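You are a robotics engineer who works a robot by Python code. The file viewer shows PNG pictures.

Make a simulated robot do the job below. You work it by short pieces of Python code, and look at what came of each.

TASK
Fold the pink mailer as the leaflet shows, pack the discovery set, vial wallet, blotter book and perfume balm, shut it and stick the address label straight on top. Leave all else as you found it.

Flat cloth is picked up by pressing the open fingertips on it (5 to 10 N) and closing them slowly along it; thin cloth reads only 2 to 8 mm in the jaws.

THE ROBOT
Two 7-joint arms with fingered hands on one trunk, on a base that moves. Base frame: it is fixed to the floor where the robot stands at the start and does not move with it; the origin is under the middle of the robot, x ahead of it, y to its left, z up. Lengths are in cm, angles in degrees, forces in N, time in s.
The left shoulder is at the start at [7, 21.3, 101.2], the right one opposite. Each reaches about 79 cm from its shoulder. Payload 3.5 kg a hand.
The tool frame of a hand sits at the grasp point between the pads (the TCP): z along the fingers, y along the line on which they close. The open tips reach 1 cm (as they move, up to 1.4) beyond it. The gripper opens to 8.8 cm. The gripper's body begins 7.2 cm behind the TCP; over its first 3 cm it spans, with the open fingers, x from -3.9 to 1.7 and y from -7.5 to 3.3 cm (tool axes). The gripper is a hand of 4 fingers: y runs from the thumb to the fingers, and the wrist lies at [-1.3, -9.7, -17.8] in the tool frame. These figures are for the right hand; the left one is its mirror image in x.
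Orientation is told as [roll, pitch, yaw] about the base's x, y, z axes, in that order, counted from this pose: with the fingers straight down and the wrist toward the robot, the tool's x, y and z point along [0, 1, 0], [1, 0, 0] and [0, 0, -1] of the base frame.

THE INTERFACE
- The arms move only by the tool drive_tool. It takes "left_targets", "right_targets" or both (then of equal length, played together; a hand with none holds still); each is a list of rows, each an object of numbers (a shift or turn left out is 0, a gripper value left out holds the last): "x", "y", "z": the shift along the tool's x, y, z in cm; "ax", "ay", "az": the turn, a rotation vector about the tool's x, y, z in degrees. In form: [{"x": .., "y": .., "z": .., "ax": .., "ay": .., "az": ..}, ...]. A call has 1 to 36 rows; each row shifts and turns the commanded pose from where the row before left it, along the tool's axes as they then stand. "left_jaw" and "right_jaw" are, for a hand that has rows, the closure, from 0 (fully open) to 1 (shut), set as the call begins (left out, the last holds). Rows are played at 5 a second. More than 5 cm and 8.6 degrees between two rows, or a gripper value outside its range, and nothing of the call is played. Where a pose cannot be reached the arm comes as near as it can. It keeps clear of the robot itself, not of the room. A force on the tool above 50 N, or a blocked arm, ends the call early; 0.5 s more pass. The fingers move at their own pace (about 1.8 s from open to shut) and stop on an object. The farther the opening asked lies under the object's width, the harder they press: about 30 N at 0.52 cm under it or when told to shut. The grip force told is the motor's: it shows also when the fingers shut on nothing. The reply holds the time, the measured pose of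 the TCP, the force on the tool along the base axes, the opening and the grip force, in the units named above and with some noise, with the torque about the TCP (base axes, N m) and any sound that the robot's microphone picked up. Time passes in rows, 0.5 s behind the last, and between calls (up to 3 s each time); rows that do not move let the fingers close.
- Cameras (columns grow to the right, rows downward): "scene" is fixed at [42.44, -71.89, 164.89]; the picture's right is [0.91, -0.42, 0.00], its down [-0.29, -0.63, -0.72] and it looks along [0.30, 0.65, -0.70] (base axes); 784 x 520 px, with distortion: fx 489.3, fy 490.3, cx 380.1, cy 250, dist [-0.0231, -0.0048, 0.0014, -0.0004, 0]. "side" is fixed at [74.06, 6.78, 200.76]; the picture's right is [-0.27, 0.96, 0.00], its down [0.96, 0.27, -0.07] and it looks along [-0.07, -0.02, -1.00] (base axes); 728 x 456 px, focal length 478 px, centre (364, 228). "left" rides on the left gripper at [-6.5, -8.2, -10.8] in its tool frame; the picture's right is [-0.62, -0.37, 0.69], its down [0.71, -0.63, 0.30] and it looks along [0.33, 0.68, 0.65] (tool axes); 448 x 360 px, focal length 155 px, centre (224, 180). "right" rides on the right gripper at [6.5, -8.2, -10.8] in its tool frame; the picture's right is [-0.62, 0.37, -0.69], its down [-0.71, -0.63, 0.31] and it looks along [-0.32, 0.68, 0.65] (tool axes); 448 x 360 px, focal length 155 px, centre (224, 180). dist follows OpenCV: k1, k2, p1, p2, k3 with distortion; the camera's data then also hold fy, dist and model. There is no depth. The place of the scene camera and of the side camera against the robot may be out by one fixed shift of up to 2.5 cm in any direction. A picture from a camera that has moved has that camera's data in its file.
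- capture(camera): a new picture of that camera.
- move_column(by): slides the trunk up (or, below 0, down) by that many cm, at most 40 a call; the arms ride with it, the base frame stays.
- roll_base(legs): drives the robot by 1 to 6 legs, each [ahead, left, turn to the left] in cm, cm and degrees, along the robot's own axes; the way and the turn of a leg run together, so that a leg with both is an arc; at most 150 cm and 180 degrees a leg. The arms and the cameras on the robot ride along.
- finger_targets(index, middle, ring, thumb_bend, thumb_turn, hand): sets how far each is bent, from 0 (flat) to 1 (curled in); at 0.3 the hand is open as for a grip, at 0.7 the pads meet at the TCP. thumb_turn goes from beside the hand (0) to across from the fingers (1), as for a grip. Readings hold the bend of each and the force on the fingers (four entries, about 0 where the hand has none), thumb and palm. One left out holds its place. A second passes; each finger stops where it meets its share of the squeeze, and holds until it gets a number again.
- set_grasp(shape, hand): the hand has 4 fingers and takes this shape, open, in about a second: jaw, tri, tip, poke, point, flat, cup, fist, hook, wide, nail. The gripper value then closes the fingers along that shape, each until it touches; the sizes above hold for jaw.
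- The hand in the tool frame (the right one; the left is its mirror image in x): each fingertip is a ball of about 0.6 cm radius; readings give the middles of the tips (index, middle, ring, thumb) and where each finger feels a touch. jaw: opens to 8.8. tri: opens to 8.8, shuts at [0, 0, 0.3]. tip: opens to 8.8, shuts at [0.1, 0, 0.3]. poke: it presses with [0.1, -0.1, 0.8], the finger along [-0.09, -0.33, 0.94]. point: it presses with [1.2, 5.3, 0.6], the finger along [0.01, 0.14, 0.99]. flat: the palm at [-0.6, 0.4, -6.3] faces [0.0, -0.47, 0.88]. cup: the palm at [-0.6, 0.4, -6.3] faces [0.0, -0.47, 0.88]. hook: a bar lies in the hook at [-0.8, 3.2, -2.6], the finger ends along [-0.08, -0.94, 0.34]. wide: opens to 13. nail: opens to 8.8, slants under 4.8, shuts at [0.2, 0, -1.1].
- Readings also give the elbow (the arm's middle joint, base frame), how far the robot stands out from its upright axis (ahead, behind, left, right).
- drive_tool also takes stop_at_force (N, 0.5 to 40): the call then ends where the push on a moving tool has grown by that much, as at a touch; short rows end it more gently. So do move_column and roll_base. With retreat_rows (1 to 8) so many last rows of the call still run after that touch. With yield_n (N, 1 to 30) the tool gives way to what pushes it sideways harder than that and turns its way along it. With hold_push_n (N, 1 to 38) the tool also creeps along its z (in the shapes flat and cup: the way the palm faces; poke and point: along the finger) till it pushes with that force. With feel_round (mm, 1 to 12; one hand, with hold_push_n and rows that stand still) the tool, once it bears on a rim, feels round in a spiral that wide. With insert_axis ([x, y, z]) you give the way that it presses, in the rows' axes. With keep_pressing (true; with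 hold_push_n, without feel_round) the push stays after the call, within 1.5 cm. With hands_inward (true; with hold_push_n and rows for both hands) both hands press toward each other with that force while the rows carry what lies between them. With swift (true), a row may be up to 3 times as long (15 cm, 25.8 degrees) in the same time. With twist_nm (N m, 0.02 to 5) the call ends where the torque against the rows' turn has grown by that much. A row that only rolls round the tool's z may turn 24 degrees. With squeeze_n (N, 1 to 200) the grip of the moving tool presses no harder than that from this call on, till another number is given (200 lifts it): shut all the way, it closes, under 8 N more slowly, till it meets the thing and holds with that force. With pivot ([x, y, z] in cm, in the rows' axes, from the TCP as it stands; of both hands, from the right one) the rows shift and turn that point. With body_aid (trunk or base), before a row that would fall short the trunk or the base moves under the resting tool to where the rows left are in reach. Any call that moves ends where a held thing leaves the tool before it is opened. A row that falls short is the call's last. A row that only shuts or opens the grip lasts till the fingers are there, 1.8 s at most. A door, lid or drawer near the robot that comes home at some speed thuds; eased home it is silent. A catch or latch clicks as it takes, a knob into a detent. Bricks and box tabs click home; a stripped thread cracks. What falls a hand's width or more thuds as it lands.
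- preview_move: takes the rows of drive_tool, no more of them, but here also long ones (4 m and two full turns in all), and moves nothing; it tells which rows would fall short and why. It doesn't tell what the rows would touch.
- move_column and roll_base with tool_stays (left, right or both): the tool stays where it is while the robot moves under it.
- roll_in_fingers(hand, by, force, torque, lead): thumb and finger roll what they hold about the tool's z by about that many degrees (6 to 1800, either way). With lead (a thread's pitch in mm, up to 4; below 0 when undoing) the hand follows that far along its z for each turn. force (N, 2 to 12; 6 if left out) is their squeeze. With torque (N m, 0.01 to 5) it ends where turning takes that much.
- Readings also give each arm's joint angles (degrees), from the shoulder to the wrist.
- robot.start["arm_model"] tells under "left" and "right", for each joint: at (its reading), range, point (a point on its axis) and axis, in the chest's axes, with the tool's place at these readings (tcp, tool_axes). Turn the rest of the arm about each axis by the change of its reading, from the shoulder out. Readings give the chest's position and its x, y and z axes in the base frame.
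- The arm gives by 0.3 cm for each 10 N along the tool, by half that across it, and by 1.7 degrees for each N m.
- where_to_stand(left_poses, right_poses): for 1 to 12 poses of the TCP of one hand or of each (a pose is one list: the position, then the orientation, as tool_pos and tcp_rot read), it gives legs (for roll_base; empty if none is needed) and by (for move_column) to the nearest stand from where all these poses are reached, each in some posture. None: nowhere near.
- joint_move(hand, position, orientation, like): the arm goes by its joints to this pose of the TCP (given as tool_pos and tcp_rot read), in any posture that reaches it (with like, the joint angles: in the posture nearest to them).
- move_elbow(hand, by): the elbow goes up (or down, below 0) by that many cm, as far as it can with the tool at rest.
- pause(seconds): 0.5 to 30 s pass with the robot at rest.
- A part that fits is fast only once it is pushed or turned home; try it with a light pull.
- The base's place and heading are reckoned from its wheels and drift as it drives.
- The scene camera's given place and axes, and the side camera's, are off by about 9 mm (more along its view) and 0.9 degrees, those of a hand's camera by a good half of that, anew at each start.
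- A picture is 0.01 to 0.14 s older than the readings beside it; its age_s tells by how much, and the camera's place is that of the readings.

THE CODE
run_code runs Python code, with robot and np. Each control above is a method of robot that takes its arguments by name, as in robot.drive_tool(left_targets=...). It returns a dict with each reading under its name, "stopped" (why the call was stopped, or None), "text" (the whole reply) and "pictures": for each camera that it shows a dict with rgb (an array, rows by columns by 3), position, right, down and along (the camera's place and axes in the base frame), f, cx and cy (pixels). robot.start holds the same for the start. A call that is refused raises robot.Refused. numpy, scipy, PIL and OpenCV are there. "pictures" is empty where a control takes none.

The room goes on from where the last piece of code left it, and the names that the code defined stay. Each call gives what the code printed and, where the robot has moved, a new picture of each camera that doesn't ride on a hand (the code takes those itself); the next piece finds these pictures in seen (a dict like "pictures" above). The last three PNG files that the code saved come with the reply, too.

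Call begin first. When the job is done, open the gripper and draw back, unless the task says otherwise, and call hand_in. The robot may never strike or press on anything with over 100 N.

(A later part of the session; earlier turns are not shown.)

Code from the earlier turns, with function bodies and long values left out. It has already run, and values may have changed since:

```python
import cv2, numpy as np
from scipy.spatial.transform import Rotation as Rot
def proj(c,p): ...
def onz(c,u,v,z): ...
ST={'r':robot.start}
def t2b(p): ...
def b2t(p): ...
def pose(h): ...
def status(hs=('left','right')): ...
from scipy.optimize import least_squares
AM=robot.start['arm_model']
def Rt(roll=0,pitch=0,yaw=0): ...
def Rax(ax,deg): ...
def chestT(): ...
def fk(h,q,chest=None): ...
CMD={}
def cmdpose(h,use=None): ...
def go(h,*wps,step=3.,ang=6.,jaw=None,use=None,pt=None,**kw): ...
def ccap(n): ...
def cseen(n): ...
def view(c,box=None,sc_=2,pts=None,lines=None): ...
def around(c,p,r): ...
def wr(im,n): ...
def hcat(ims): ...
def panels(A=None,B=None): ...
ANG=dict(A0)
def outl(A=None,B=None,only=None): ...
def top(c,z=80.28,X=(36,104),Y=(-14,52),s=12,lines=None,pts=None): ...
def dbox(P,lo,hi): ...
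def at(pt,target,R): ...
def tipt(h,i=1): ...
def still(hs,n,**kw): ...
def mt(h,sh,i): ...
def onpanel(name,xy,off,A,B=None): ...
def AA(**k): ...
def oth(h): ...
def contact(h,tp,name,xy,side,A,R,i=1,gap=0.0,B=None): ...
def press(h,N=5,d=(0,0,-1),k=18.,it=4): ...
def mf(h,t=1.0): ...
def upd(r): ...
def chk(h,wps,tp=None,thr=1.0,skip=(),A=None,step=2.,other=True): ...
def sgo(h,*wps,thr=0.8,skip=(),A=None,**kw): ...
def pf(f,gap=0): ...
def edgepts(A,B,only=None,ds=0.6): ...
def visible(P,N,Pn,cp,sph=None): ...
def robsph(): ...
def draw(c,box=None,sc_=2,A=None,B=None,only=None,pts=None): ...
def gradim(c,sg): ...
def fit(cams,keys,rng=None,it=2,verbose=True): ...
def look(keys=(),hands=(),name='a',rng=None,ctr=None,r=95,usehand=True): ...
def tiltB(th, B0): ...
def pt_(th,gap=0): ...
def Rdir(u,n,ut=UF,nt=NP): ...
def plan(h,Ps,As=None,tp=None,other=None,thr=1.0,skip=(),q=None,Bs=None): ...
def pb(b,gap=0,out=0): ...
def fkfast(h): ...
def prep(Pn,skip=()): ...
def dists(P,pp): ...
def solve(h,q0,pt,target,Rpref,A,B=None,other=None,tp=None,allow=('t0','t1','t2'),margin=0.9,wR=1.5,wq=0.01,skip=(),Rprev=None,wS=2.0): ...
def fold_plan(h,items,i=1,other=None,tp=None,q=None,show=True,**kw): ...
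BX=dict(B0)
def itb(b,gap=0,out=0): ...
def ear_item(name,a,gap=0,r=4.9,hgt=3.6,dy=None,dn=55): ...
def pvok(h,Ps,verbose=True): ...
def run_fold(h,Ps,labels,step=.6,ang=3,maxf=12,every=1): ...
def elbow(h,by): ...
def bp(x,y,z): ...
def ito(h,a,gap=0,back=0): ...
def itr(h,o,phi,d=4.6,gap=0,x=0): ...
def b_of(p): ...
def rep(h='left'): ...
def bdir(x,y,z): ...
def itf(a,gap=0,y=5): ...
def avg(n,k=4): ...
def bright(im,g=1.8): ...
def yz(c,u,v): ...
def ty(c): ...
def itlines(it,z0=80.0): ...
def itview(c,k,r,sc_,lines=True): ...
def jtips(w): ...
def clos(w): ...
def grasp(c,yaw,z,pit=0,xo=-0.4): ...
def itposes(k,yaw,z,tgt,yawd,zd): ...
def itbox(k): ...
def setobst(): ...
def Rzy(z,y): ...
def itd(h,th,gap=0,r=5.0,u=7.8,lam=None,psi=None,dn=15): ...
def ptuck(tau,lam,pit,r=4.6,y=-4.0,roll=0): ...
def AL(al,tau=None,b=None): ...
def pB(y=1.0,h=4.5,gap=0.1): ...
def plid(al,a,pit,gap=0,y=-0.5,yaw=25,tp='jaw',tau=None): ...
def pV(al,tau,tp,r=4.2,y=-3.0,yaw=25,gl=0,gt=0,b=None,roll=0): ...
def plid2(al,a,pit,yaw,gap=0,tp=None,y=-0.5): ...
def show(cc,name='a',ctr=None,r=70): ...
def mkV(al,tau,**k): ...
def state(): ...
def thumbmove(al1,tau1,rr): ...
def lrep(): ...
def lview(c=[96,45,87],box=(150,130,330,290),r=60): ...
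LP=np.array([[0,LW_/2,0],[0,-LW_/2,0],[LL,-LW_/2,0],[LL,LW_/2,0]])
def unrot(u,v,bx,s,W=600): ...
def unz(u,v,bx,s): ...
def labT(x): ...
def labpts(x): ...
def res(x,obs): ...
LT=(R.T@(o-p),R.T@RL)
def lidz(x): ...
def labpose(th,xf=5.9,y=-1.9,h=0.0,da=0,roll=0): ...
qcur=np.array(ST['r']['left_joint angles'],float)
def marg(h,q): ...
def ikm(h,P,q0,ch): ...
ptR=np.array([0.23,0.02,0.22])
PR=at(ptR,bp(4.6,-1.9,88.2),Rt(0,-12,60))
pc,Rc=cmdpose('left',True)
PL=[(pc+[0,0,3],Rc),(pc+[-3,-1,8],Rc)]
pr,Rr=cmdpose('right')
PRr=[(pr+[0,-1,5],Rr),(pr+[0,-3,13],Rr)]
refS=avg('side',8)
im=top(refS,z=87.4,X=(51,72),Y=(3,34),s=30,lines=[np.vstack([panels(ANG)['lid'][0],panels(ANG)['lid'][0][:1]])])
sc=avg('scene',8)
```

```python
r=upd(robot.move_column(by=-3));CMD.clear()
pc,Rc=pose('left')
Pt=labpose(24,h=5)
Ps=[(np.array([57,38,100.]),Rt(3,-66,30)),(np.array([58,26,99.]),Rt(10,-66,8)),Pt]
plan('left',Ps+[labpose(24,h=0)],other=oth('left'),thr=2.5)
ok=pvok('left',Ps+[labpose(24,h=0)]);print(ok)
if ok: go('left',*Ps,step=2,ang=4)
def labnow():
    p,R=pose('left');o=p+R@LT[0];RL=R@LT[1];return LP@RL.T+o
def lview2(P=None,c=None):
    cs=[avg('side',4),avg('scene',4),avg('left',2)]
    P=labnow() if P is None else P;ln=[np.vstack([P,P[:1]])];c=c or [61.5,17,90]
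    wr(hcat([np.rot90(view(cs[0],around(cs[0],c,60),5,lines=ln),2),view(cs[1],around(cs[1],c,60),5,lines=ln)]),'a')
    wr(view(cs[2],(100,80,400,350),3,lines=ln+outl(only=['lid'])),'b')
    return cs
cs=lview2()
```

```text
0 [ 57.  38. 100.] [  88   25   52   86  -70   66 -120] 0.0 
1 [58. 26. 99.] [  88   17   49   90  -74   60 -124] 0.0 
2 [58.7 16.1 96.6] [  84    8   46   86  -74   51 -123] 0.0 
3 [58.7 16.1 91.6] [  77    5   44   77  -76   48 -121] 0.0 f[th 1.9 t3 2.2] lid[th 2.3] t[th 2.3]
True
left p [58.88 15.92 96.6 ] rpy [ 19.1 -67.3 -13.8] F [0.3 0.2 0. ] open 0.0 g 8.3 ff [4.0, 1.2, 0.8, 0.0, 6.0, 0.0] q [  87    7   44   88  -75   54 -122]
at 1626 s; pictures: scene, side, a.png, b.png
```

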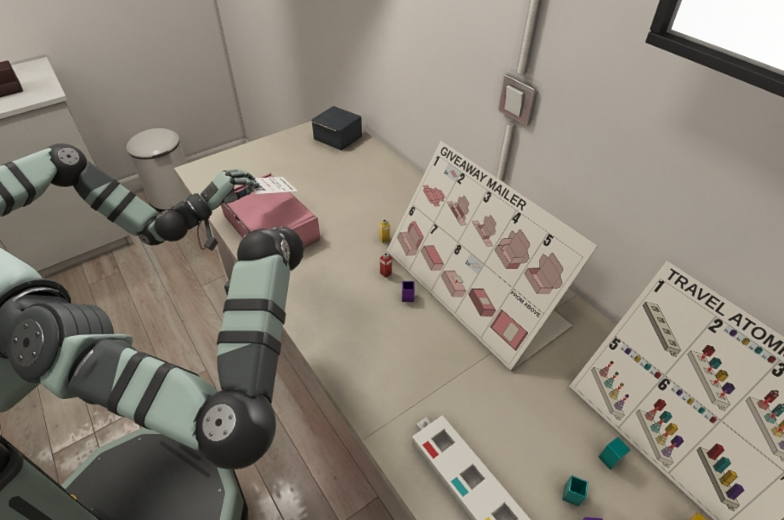

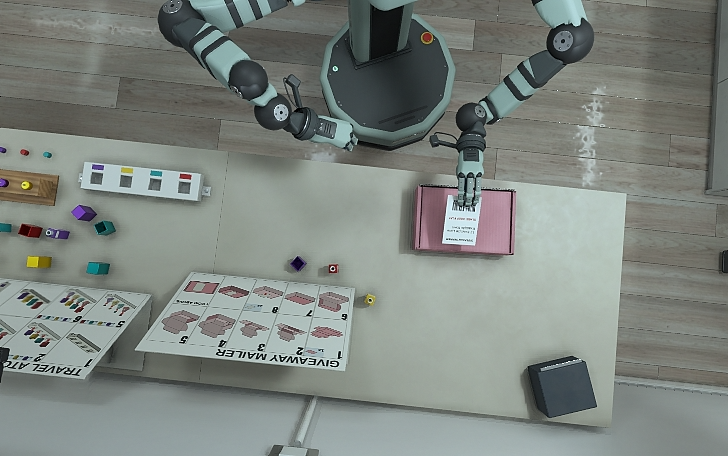

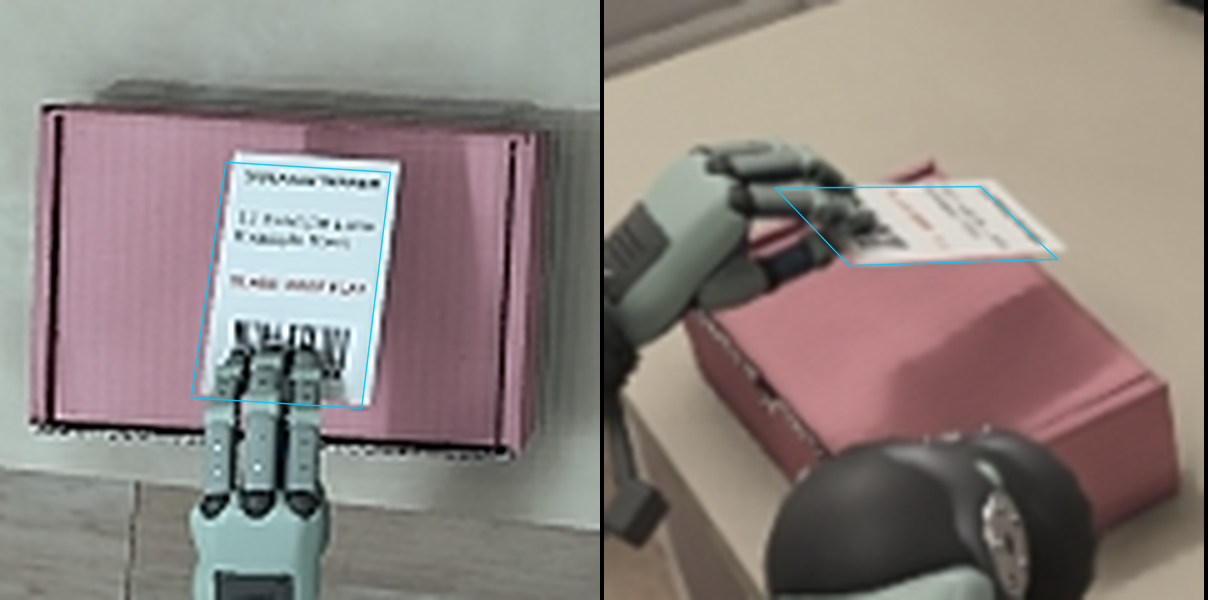

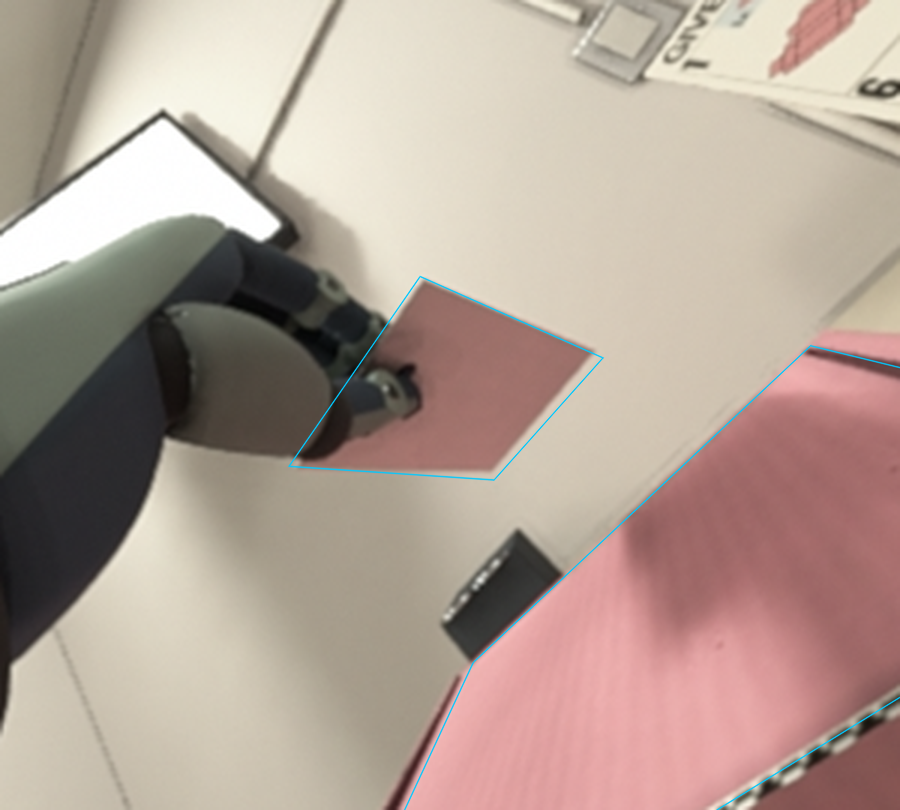

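```python
from scipy.ndimage import map_coordinates, gaussian_filter
def edgeobs(c,A,B,ts,chan,sign,rng=3.0,thr=6):
    """search subpixel edge near segment A-B. sign: +1 if chan rises toward the normal n (left of A->B in the picture)"""
    im=chan(np.asarray(c['rgb']).astype(float));out=[]
    a,b=proj(c,t2b(np.array([A,B])));e=(b-a)/np.linalg.norm(b-a);n=np.array([-e[1],e[0]])
    for t in ts:
        m=proj(c,t2b(A+(B-A)*t))[0];ss=np.arange(-rng,rng+.01,.1)
        pr=0
        for k in(-.7,0,.7):
            pts=m+k*e+ss[:,None]*n;pr=pr+map_coordinates(im,pts.T[::-1],order=3,prefilter=True)/3
        g=np.gradient(pr,ss)
        g=np.abs(g) if sign==0 else g*sign
        i=np.argmax(g)
        if g[i]>thr and 0<i<len(ss)-1: out.append((t,m+ss[i]*n))
    return out
def inward(c,A,B,C_):
    a,b,m=proj(c,t2b(np.array([A,B,C_])));e=b-a;return np.sign(np.array([-e[1],e[0]])@(m-a))
def linedist(c,A,B,uv):
    a,b=proj(c,t2b(np.array([A,B])));e=(b-a)/np.linalg.norm(b-a);return (np.array(uv)-a)@np.array([-e[1],e[0]])
Gc=lambda im: im[...,1]
def fitlabel(cams,x0,edges,it=2,fixz=None):
    x=np.array(x0,float)
    for k in range(it):
        P=labpts(x);O=[]
        for ci,(i,j),ts in edges:
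            c=cams[ci];sg=inward(c,P[i],P[j],P.mean(0))
            o=edgeobs(c,P[i],P[j],ts,Gc,sg,rng=3.5 if k==0 else 1.5)
            if o: O.append((c,i,j,np.array([u for t,u in o])))
        def f(x):
            P=labpts(x);r=[linedist(c,P[i],P[j],uv) for c,i,j,uv in O]
            if fixz is not None: r.append(fixz(P))
            r.append((x-np.array(x0))*[.05,.05,.05,.01,.01,.01])
            return np.concatenate(r)
        s=least_squares(f,x,loss='soft_l1',f_scale=.2);x=s.x
    P=labpts(x)
    print([( 'sd' if c['f']<480 else 'sc',i,j,len(uv),round(float(linedist(c,P[i],P[j],uv).mean()),2),round(float(linedist(c,P[i],P[j],uv).std()),2)) for c,i,j,uv in O])
    return x
def xof(P):
    o=(P[0]+P[1])/2;u=(P[2]+P[3])/2-o;u/=np.linalg.norm(u);v=P[0]-P[1];v/=np.linalg.norm(v)
    e=Rot.from_matrix(np.c_[u,v,np.cross(u,v)]).as_euler('xyz',degrees=True);return np.r_[o,e]
def inbox(P): return (P-[BX['x'],BX['y'],0])@Rax('z',BX['a'])
T9=np.linspace(.08,.92,14)
x0=xof(labnow()+[0.3,-0.4,0.2])
ED=[(0,(1,2),T9),(0,(2,3),T9),(0,(3,0),np.linspace(.08,.7,10)),(0,(0,1),np.linspace(.85,.95,3)),(1,(1,2),np.linspace(.3,.92,10)),(1,(2,3),T9),(1,(3,0),np.linspace(.05,.5,8))]
x=fitlabel(cs,x0,ED,it=3);print(x,xof(labnow()));print(inbox(labpts(x)))
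P=labpts(x);ln=[np.vstack([P,P[:1]])];c=[61.5,17,93]
wr(hcat([np.rot90(view(cs[0],around(cs[0],c,40),7.5,lines=ln),2),view(cs[1],around(cs[1],c,40),7.5,lines=ln)]),'a')
# lid edges in the reference picture
Pl=panels(ANG)['lid'][0];Rc_=lambda im: im[...,0]
for i in range(4):
    A,B=Pl[i],Pl[(i+1)%4];o=edgeobs(refS,A,B,np.linspace(.08,.92,40),Rc_,inward(refS,A,B,Pl.mean(0)),rng=2.0,thr=3)
    Q=np.array([b2t(onz(refS,*uv,(A+(B-A)*t)[2])) for t,uv in o]);Qb=inbox(Q)
    k=0 if abs(inbox(A)[0]-inbox(B)[0])<1 else 1
    co=np.polyfit(Qb[:,1-k],Qb[:,k],1);print(i,len(o),'xy'[k],'=',co[1].round(2),'angle',(np.degrees(np.arctan(co[0]))*(1 if k==1 else -1)).round(2),'res',np.std(Qb[:,k]-np.polyval(co,Qb[:,1-k])).round(3))
```

```text
[('sd', 1, 2, 14, 0.05, 0.14), ('sd', 2, 3, 14, 0.09, 0.17), ('sd', 3, 0, 10, 0.02, 0.11), ('sd', 0, 1, 3, 0.32, 0.31), ('sc', 1, 2, 10, -0.02, 0.16), ('sc', 2, 3, 14, -0.04, 0.06), ('sc', 3, 0, 8, 0.13, 0.44)]
[57.67 15.69 97.19 -0.84 21.44  2.22] [57.36 16.09 97.11 -0.24 24.08  2.43]
[[-4.    1.28 97.14]
 [-3.98 -6.32 97.24]
 [ 6.54 -6.34 93.11]
 [ 6.52  1.26 93.01]]
0 40 x = 7.79 angle 0.3 res 0.044
1 40 y = 10.78 angle 0.26 res 0.023
2 40 x = -7.33 angle 0.39 res 0.042
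3 40 y = -10.77 angle 0.29 res 0.044
at 1626 s; pictures: a.png
```

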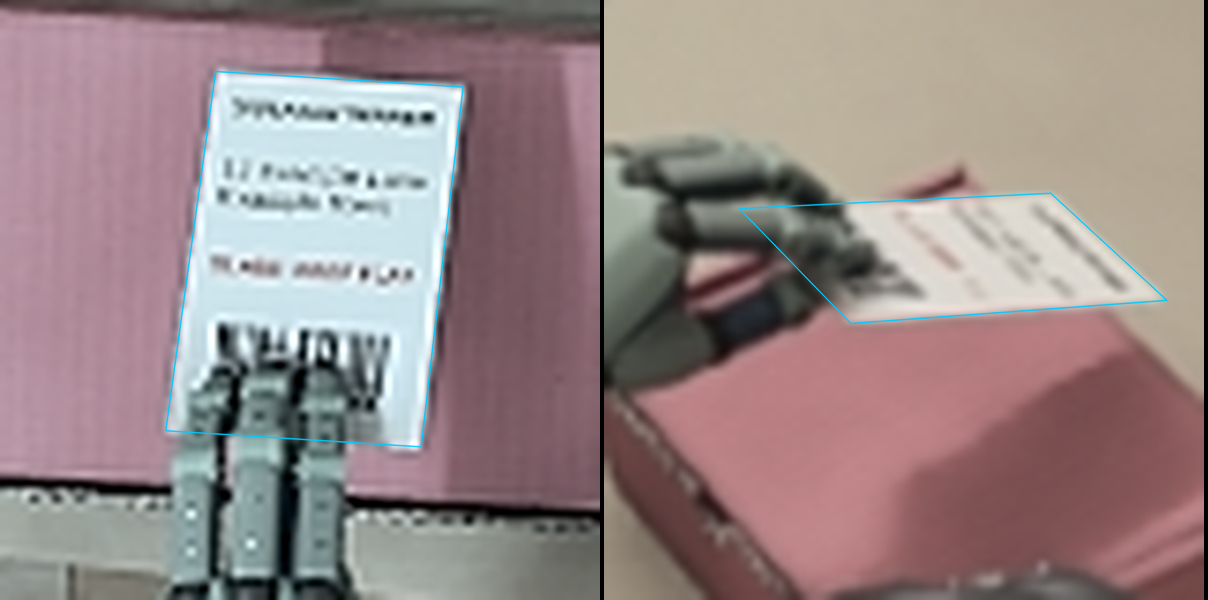

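```python
BX['a']=2.63
def setLT(x):
    global LT
    o,RL=labT(x);p,R=cmdpose('left',True);LT=(R.T@(o-p),R.T@RL)
setLT(x)
P1=labpose(22,h=1.2)
plan('left',[P1],other=oth('left'),thr=2.5)
if pvok('left',[P1]): go('left',labpose(22,h=4),P1,step=.7,ang=2,use=True)
ptR=tipt('right',0)
RP=Rt(0,-12,65)
Ps=[at(ptR,[58,-6,100],Rt(0,-12,75)),at(ptR,bp(4.6,-14,96),RP)]
plan('right',Ps+[at(ptR,bp(4.6,-1.9,93),RP),at(ptR,bp(4.6,-1.9,88.2),RP)],other=oth('right'),thr=3)
if pvok('right',Ps+[at(ptR,bp(4.6,-1.9,93),RP),at(ptR,bp(4.6,-1.9,88.2),RP)]): go('right',*Ps,step=2,ang=4)
def labnow():
    p,R=cmdpose('left',True);o=p+R@LT[0];RL=R@LT[1];return LP@RL.T+o
cs=lview2()
wr(view(ccap('right'),None,2.4),'c')
```

```text
0 [58.1 16.7 92.4] [  81    7   41   82  -78   51 -122] 0.0 
left p [58.26 16.55 92.43] rpy [ 20.6 -66.6 -15.4] F [ 1.7 -1.2  0. ] open 0.0 g 7.8 ff [4.5, 1.2, 1.1, 0.0, 6.7, 0.1] q [  80    8   44   83  -77   49 -124]
0 [ 58.2  -6.1 100.2] [123  71  70 104  48 -23 -93] 0.0 
1 [67.   4.5 96.2] [108  48  71  81  37 -14 -85] 0.0 
2 [66.4 16.5 93.2] [101  28  73  67  33 -10 -80] 0.0 
3 [66.4 16.5 88.4] [ 96  27  72  66  28  -8 -82] 0.0 b[t0 2.5 f2 2.6] lid[t0 0.1 f2 2.5 f1 2.5] other[cam 2.3]
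right p [67.01  4.56 96.14] rpy [  0.3 -11.9  65.3] F [0.1 0.6 0. ] open 0.02 g 0.1 ff [0.1, 0.0, 0.0, 0.0, 0.1, 0.1] q [110  48  68  83  34 -14 -84]
at 1631 s; pictures: scene, side, a.png, b.png, c.png
```

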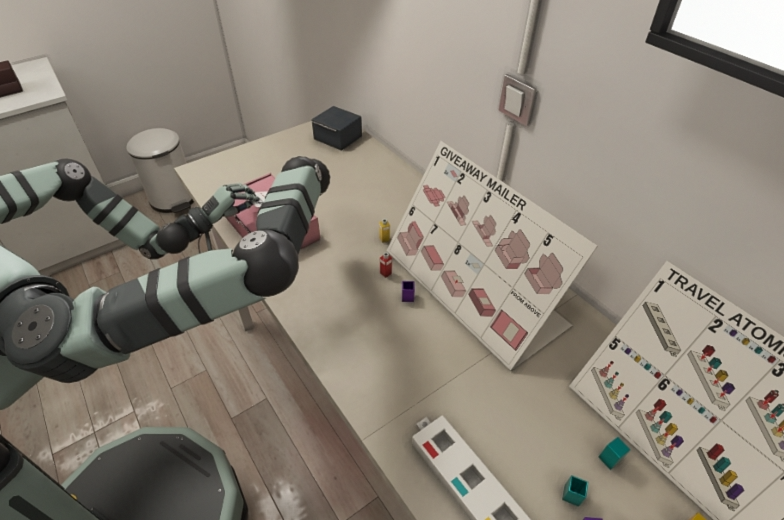

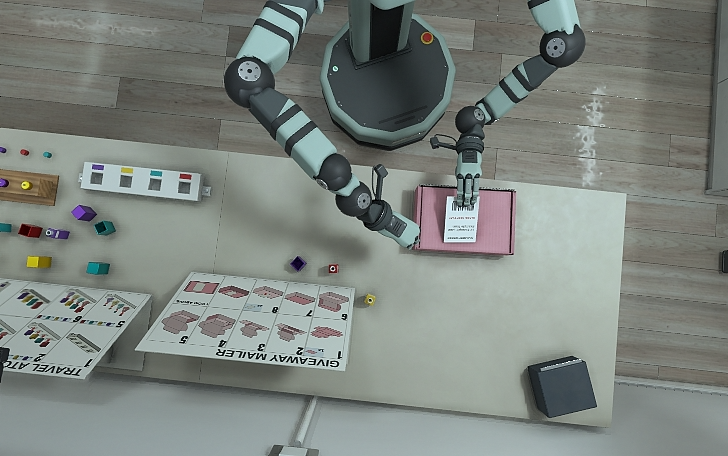

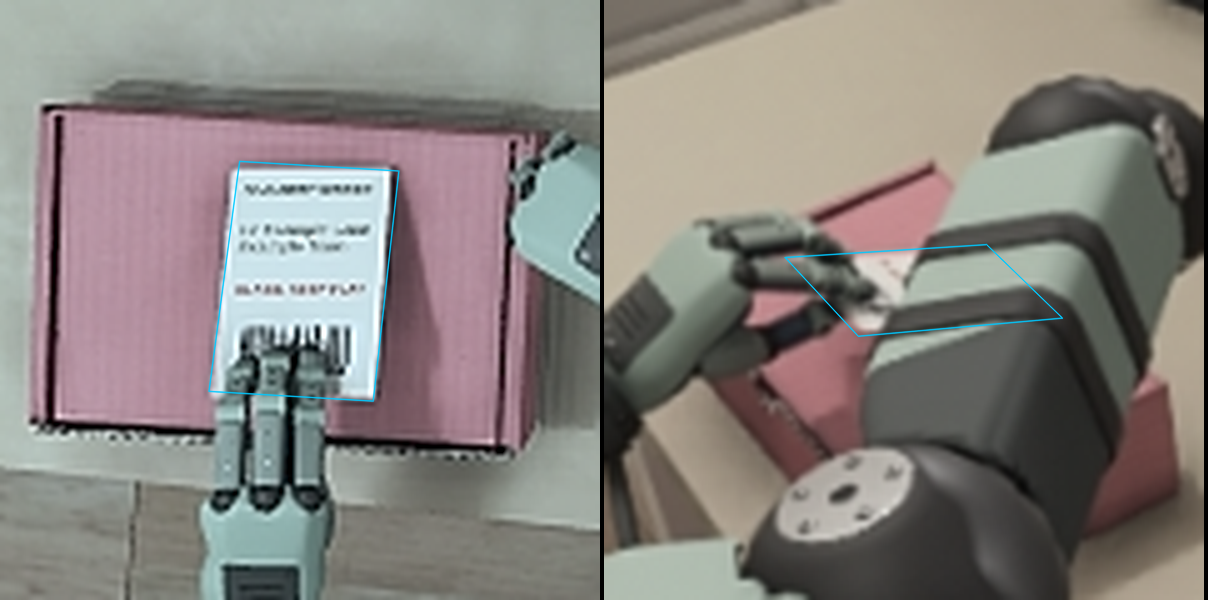

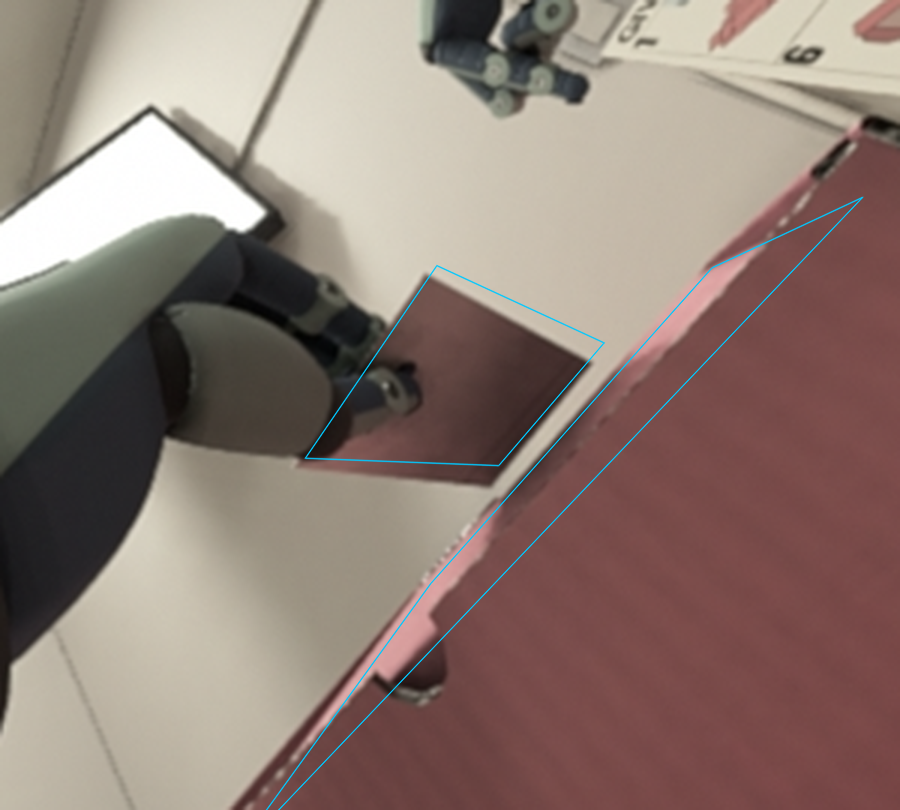

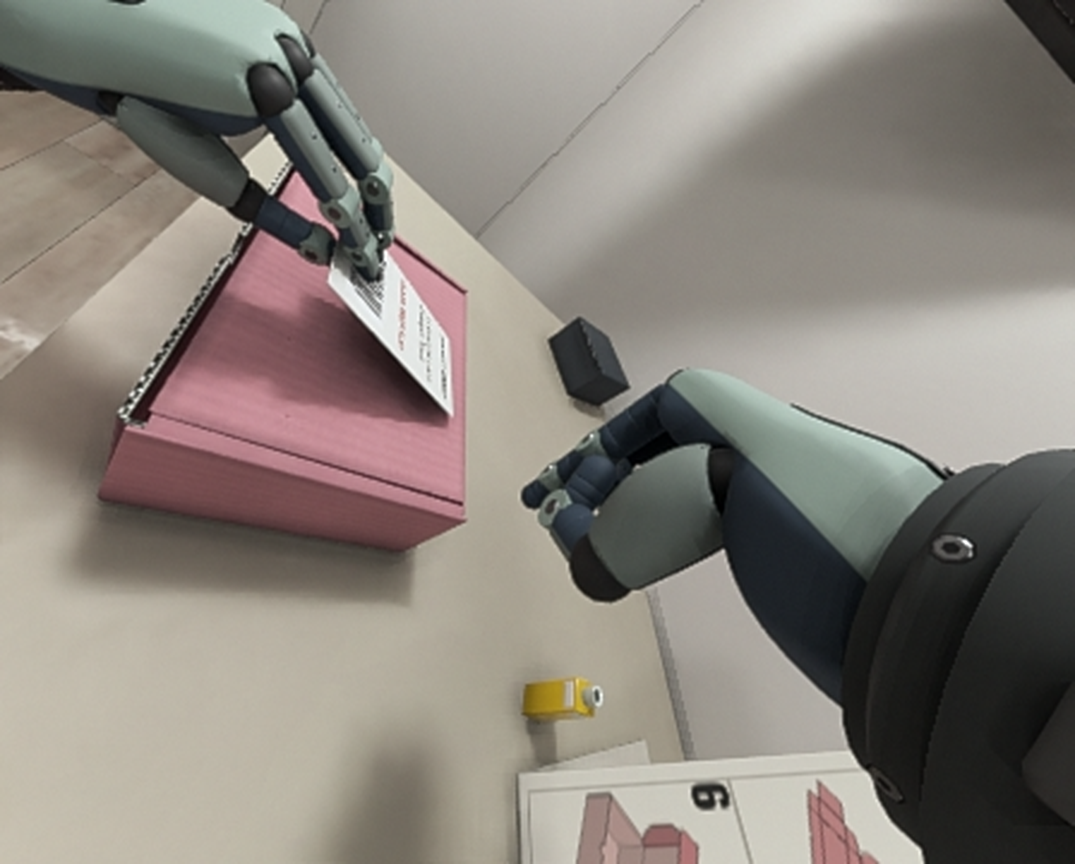

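```python
def shiftcam(c,d):
    """d: dx,dy,dz,da about the box centre (table frame), applied to a camera on the robot"""
    c=dict(c);o=np.array([BX['x'],BX['y'],0]);Rz=Rax('z',d[3])
    c['position']=t2b(Rz@(b2t(c['position'])-o)+o+d[:3])
    for k in('right','down','along'): c[k]=Rz@c[k]
    return c
cr=avg('right',4)
DR=np.array([0.3,-0.4,0.0,0.0])
ln=outl(only=['lid','or','f','sr'])
wr(hcat([view(cr,(30,50,220,240),3.2,lines=ln),view(shiftcam(cr,DR),(30,50,220,240),3.2,lines=ln)]),'c')
EDs=[(0,(1,2),T9),(0,(2,3),T9),(0,(3,0),np.linspace(.08,.7,10)),(0,(0,1),np.linspace(.85,.95,3)),(1,(1,2),T9),(1,(2,3),T9),(1,(3,0),np.linspace(.05,.5,8))]
x0=xof(labnow());x0[4]+=2;x0[5]+=1
for k in range(4):
    c2=[ccap('side'),shiftcam(ccap('right'),DR)]
    x=fitlabel(c2,x0,EDs,it=3);P=inbox(labpts(x));print(x,P[2:].ravel());x0=x
    upd(robot.pause(seconds=.6));print(ST['r']['left_finger forces'])
P=labpts(x);ln=[np.vstack([P,P[:1]])];c=[61.5,17,90]
wr(hcat([np.rot90(view(c2[0],around(c2[0],c,40),7.5,lines=ln),2),view(c2[1],(110,90,210,190),6,lines=ln)]),'a')
```

```text
[('sd', 1, 2, 14, -0.02, 0.16), ('sd', 2, 3, 14, -0.05, 0.1), ('sd', 3, 0, 10, 0.14, 0.19), ('sd', 0, 1, 3, 0.11, 0.0), ('sd', 1, 2, 14, 0.08, 0.21), ('sd', 2, 3, 14, 0.18, 0.3), ('sd', 3, 0, 8, -0.06, 0.11)]
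[57.02 16.18 93.02 -1.61 23.56  4.99] [ 5.93 -5.35 88.6   5.53  2.24 88.41]
[4.7, 1.3, 0.6, 0.0, 6.4, 0.0]
[('sd', 1, 2, 14, -0.0, 0.15), ('sd', 2, 3, 14, 0.01, 0.18), ('sd', 3, 0, 10, 0.1, 0.15), ('sd', 0, 1, 3, 0.19, 0.05), ('sd', 1, 2, 14, 0.06, 0.18), ('sd', 2, 3, 14, 0.13, 0.27), ('sd', 3, 0, 8, 0.02, 0.08)]
[57.07 16.22 93.04 -0.12 24.82  3.86] [ 5.76 -5.52 88.3   5.59  2.08 88.29]
[4.7, 1.2, 0.6, 0.1, 6.5, 0.0]
[('sd', 1, 2, 14, 0.01, 0.15), ('sd', 2, 3, 14, -0.0, 0.16), ('sd', 3, 0, 10, 0.11, 0.14), ('sd', 0, 1, 3, 0.19, 0.0), ('sd', 1, 2, 14, 0.06, 0.19), ('sd', 2, 3, 14, 0.14, 0.28), ('sd', 3, 0, 8, 0.01, 0.08)]
[57.07 16.25 93.02 -0.17 24.73  3.73] [ 5.76 -5.52 88.3   5.61  2.08 88.28]
[4.6, 1.2, 0.5, 0.0, 6.5, 0.1]
[('sd', 1, 2, 14, 0.01, 0.15), ('sd', 2, 3, 14, 0.0, 0.17), ('sd', 3, 0, 10, 0.12, 0.14), ('sd', 0, 1, 3, 0.23, 0.05), ('sd', 1, 2, 14, 0.07, 0.16), ('sd', 2, 3, 14, 0.13, 0.27), ('sd', 3, 0, 8, 0.01, 0.07)]
[57.07 16.25 93.03 -0.2  24.78  3.69] [ 5.76 -5.52 88.3   5.61  2.08 88.28]
[4.6, 1.3, 0.8, 0.1, 6.7, 0.0]
at 1634 s; pictures: scene, side, c.png, a.png
```

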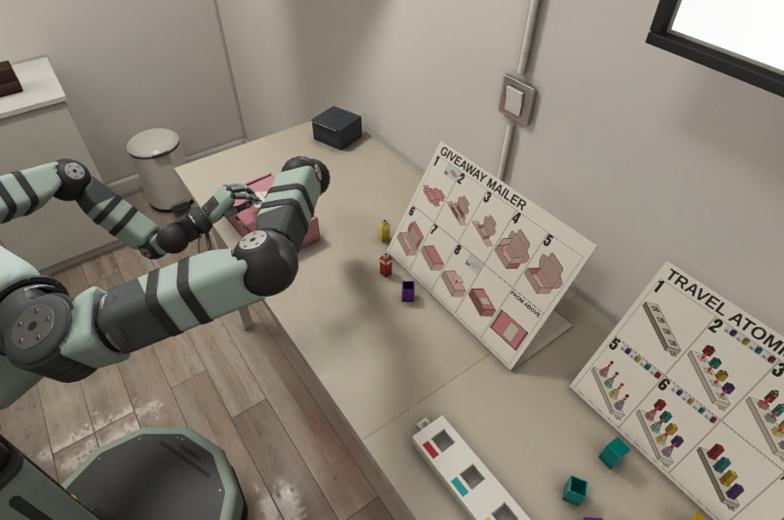

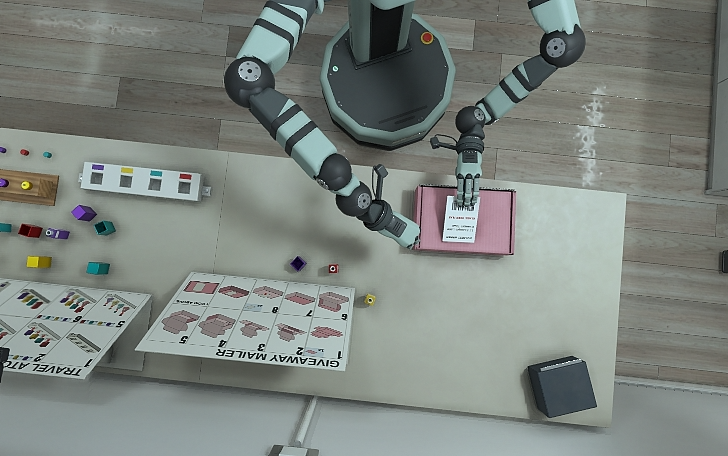

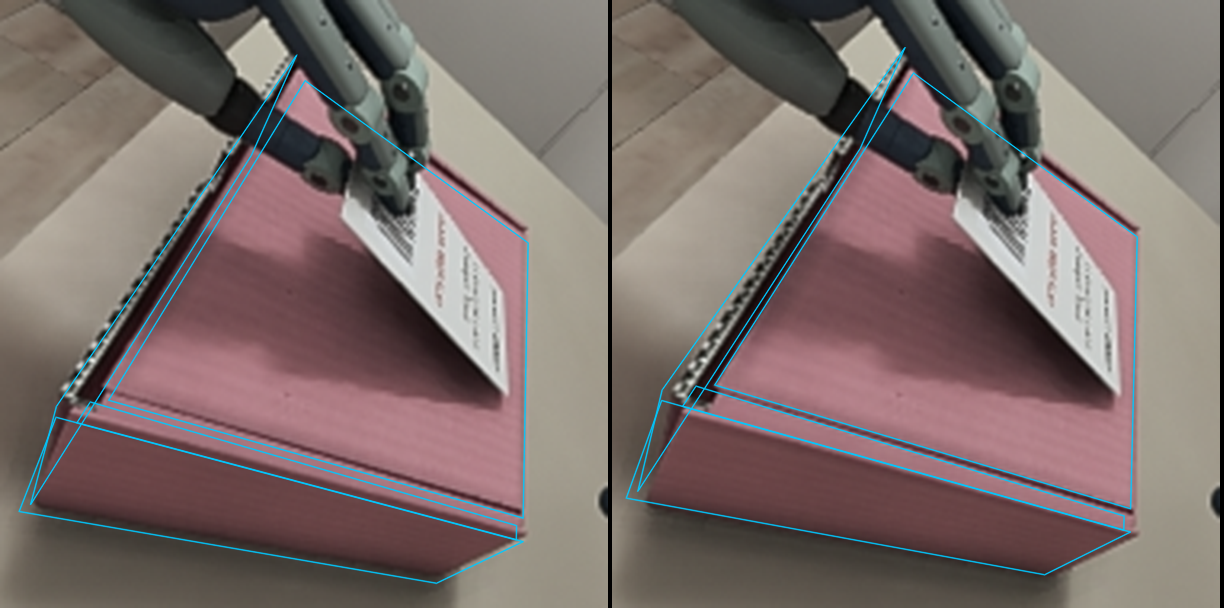

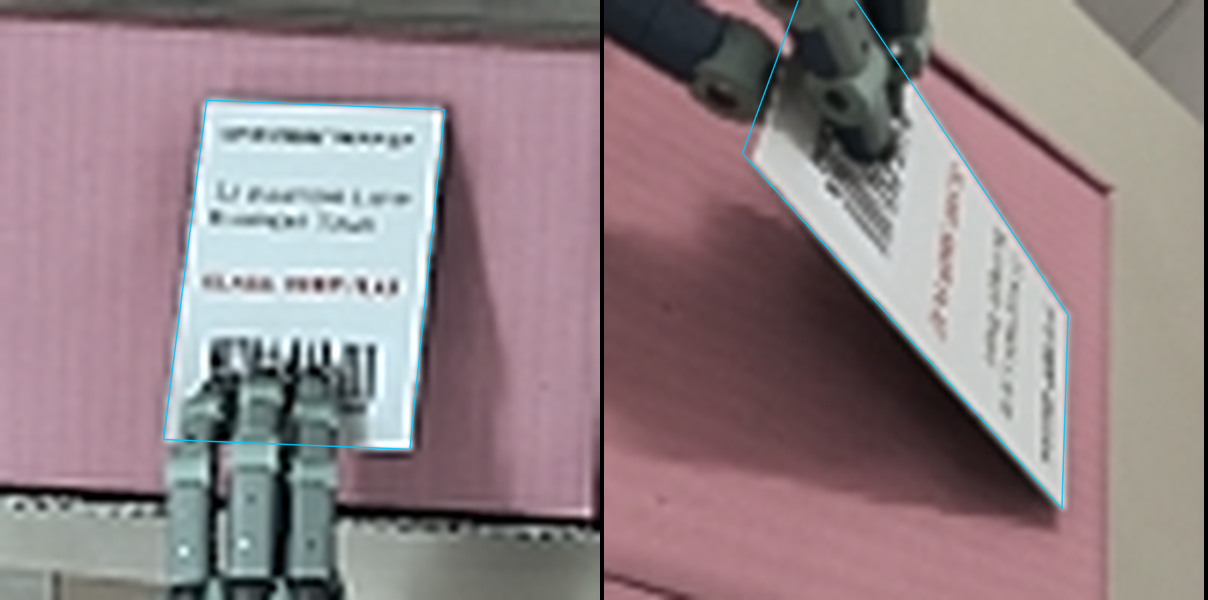

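```python
def meas(x0=None,n=3):
    x0=xof(labnow()) if x0 is None else x0
    c2=[avg('side',n),shiftcam(avg('right',n),DR)]
    x=fitlabel(c2,x0,EDs,it=3);P=inbox(labpts(x))
    print('x',x,'off angle %.2f'%(x[5]-BX['a']),'far mid',P[2:].mean(0),'gaps',P[2:,2]-lidz(5.9))
    return x,c2
def pics(x,c2):
    P=labpts(x);ln=[np.vstack([P,P[:1]])];c=[61.5,17,90]
    wr(hcat([np.rot90(view(c2[0],around(c2[0],c,40),7.5),2),view(c2[1],around(c2[1],bp(1,-2,89),50),6)]),'a')
setLT(x)
P1=labpose(24.0,h=0.75)
print(P1[0]-cmdpose('left',True)[0])
go('left',P1,step=.1,ang=.4,use=True);upd(robot.pause(seconds=1))
x,c2=meas();pics(x,c2)
```

```text
[ 0.17  0.   -0.13]
left p [58.42 16.66 92.23] rpy [ 21.5 -67.  -16.7] F [ 0.4 -0.2  0.4] open 0.0 g 7.9 ff [4.6, 1.3, 0.8, 0.0, 6.6, 0.1] q [  79    7   44   81  -77   47 -123]
[('sd', 1, 2, 14, 0.01, 0.15), ('sd', 2, 3, 14, -0.02, 0.18), ('sd', 3, 0, 10, 0.13, 0.19), ('sd', 0, 1, 3, 0.3, 0.0), ('sd', 1, 2, 14, 0.06, 0.17), ('sd', 2, 3, 14, 0.15, 0.29), ('sd', 3, 0, 8, -0.03, 0.07)]
x [57.21 16.35 92.91 -0.35 23.87  1.88] off angle -0.75 far mid [ 5.9  -1.96 88.34] gaps [0.82 0.78]
at 1636 s; pictures: scene, side, a.png
```

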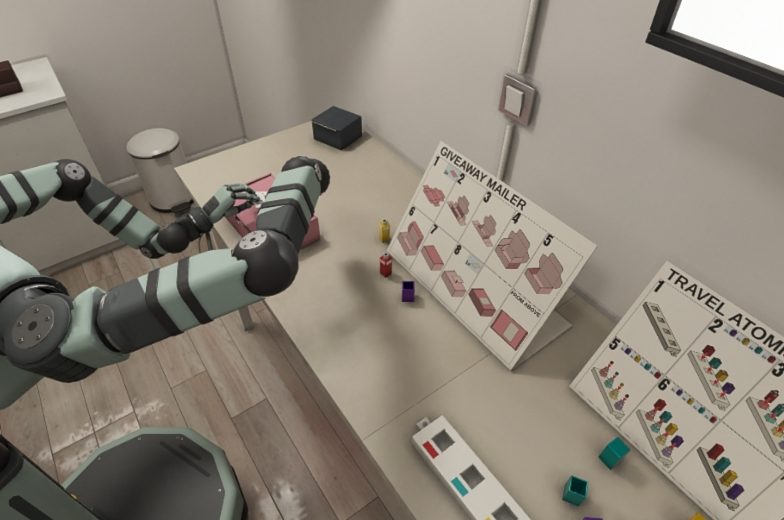

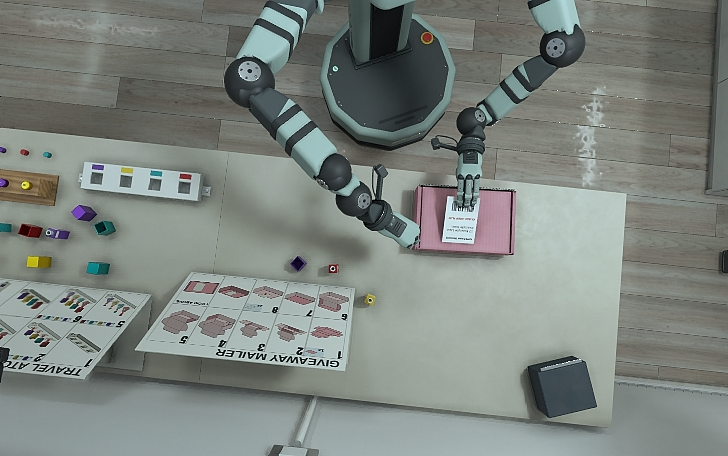

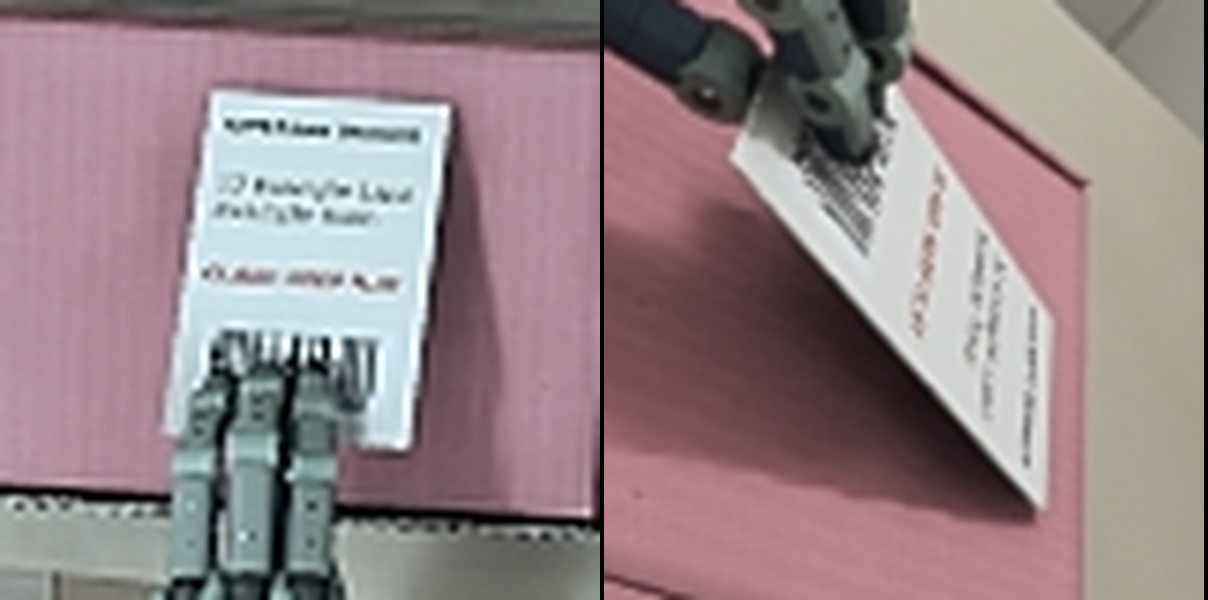

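```python
def farang(x):
    P=inbox(labpts(x));d=P[3]-P[2];return -np.degrees(np.arctan2(d[0],d[1]))
print('far edge angle',farang(x))
setLT(x)
P1=labpose(23.8,h=0.35,da=-0.2)
go('left',P1,step=.1,ang=.3,use=True);upd(robot.pause(seconds=1))
x,c2=meas();pics(x,c2);print('far edge angle',farang(x))
```

```text
far edge angle -0.6080502429674092
left p [58.38 16.56 91.82] rpy [ 22.5 -67.1 -17.9] F [ 0.1  0.2 -1.1] open 0.0 g 7.6 ff [4.5, 1.3, 0.6, 0.0, 6.6, 0.0] q [  78    8   45   80  -77   46 -124]
[('sd', 1, 2, 14, 0.02, 0.15), ('sd', 2, 3, 14, -0.1, 0.14), ('sd', 3, 0, 10, 0.13, 0.13), ('sd', 0, 1, 3, -0.01, 0.0), ('sd', 1, 2, 14, 0.07, 0.14), ('sd', 2, 3, 14, 0.16, 0.24), ('sd', 3, 0, 8, -0.05, 0.08)]
x [57.2  16.34 92.43  0.24 23.72  2.23] off angle -0.40 far mid [ 5.91 -1.9  87.89] gaps [0.33 0.36]
far edge angle -0.49798279915044835
at 1638 s; pictures: scene, side, a.png
```

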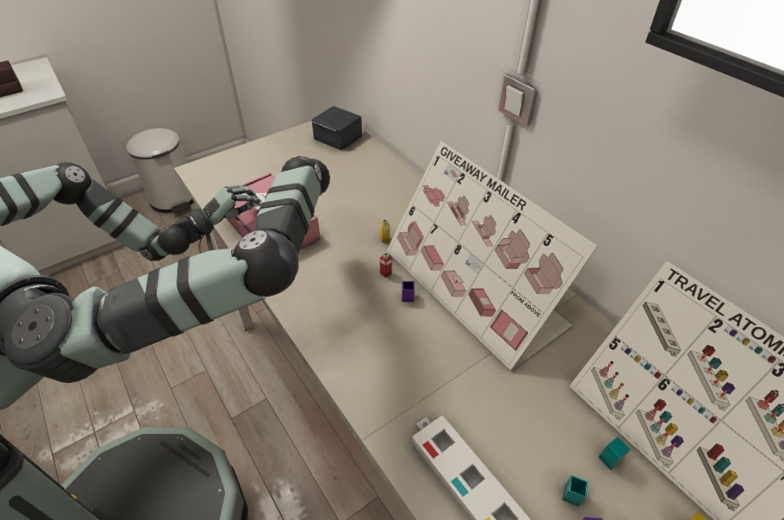

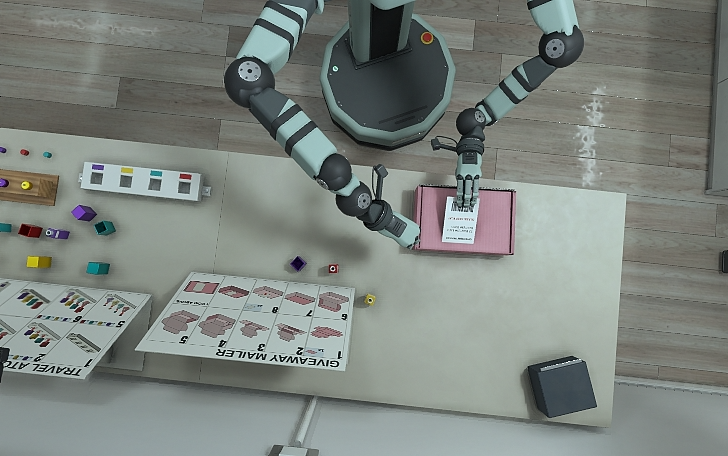

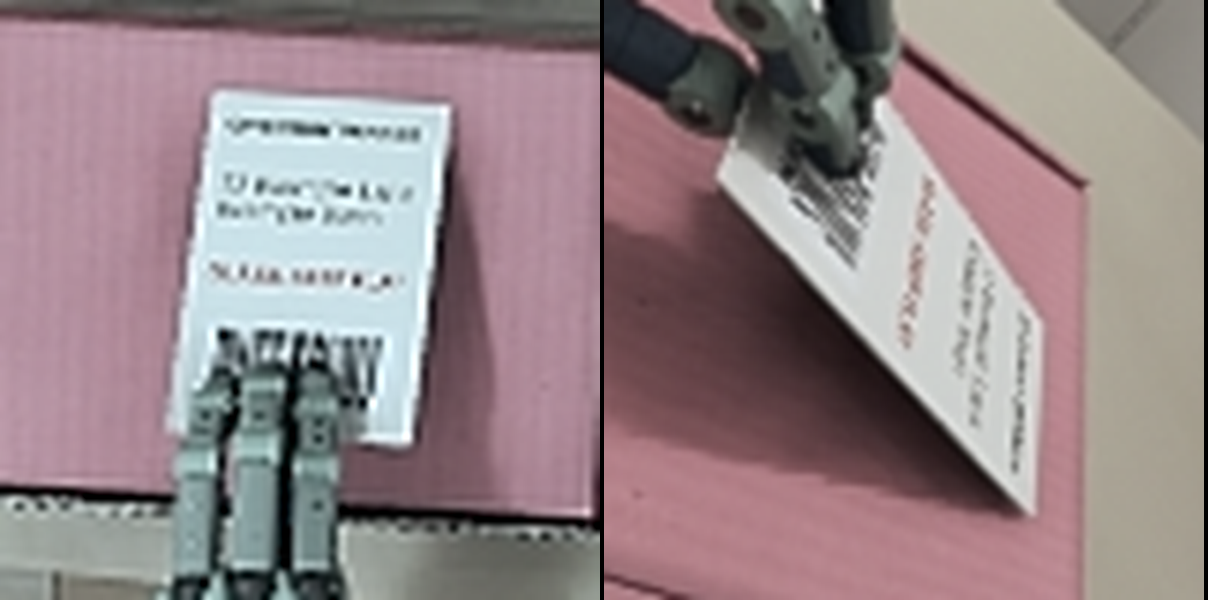

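```python
setLT(x)
f0=mf('left',1.0)
go('left',labpose(23.7,h=0.3,da=-0.05),step=.1,ang=.2,use=True,quiet=True)
go('left',labpose(23.7,h=-0.2,da=-0.05),step=.1,ang=.3,use=True);print(mf('left',1)-f0)
x,c2=meas();pics(x,c2);print('far edge angle',farang(x))
```

```text
left p [58.32 16.66 91.28] rpy [ 22.5 -67.  -17.3] F [-0.1 -0.8 -0.5] open 0.0 g 8.4 ff [4.8, 1.4, 0.7, 0.1, 6.7, 0.0] q [  77    7   45   80  -77   46 -125]
[-0.43 -0.3  -0.37]
[('sd', 1, 2, 14, -0.01, 0.15), ('sd', 2, 3, 14, -0.09, 0.16), ('sd', 3, 0, 10, 0.13, 0.15), ('sd', 0, 1, 3, 0.06, 0.05), ('sd', 1, 2, 14, 0.07, 0.15), ('sd', 2, 3, 14, 0.19, 0.27), ('sd', 3, 0, 8, -0.04, 0.08)]
x [57.16 16.2  91.81  0.5  20.74  2.8 ] off angle 0.17 far mid [ 6.08 -1.93 87.8 ] gaps [0.23 0.29]
far edge angle -0.005743218959962217
at 1642 s; pictures: scene, side, a.png
```

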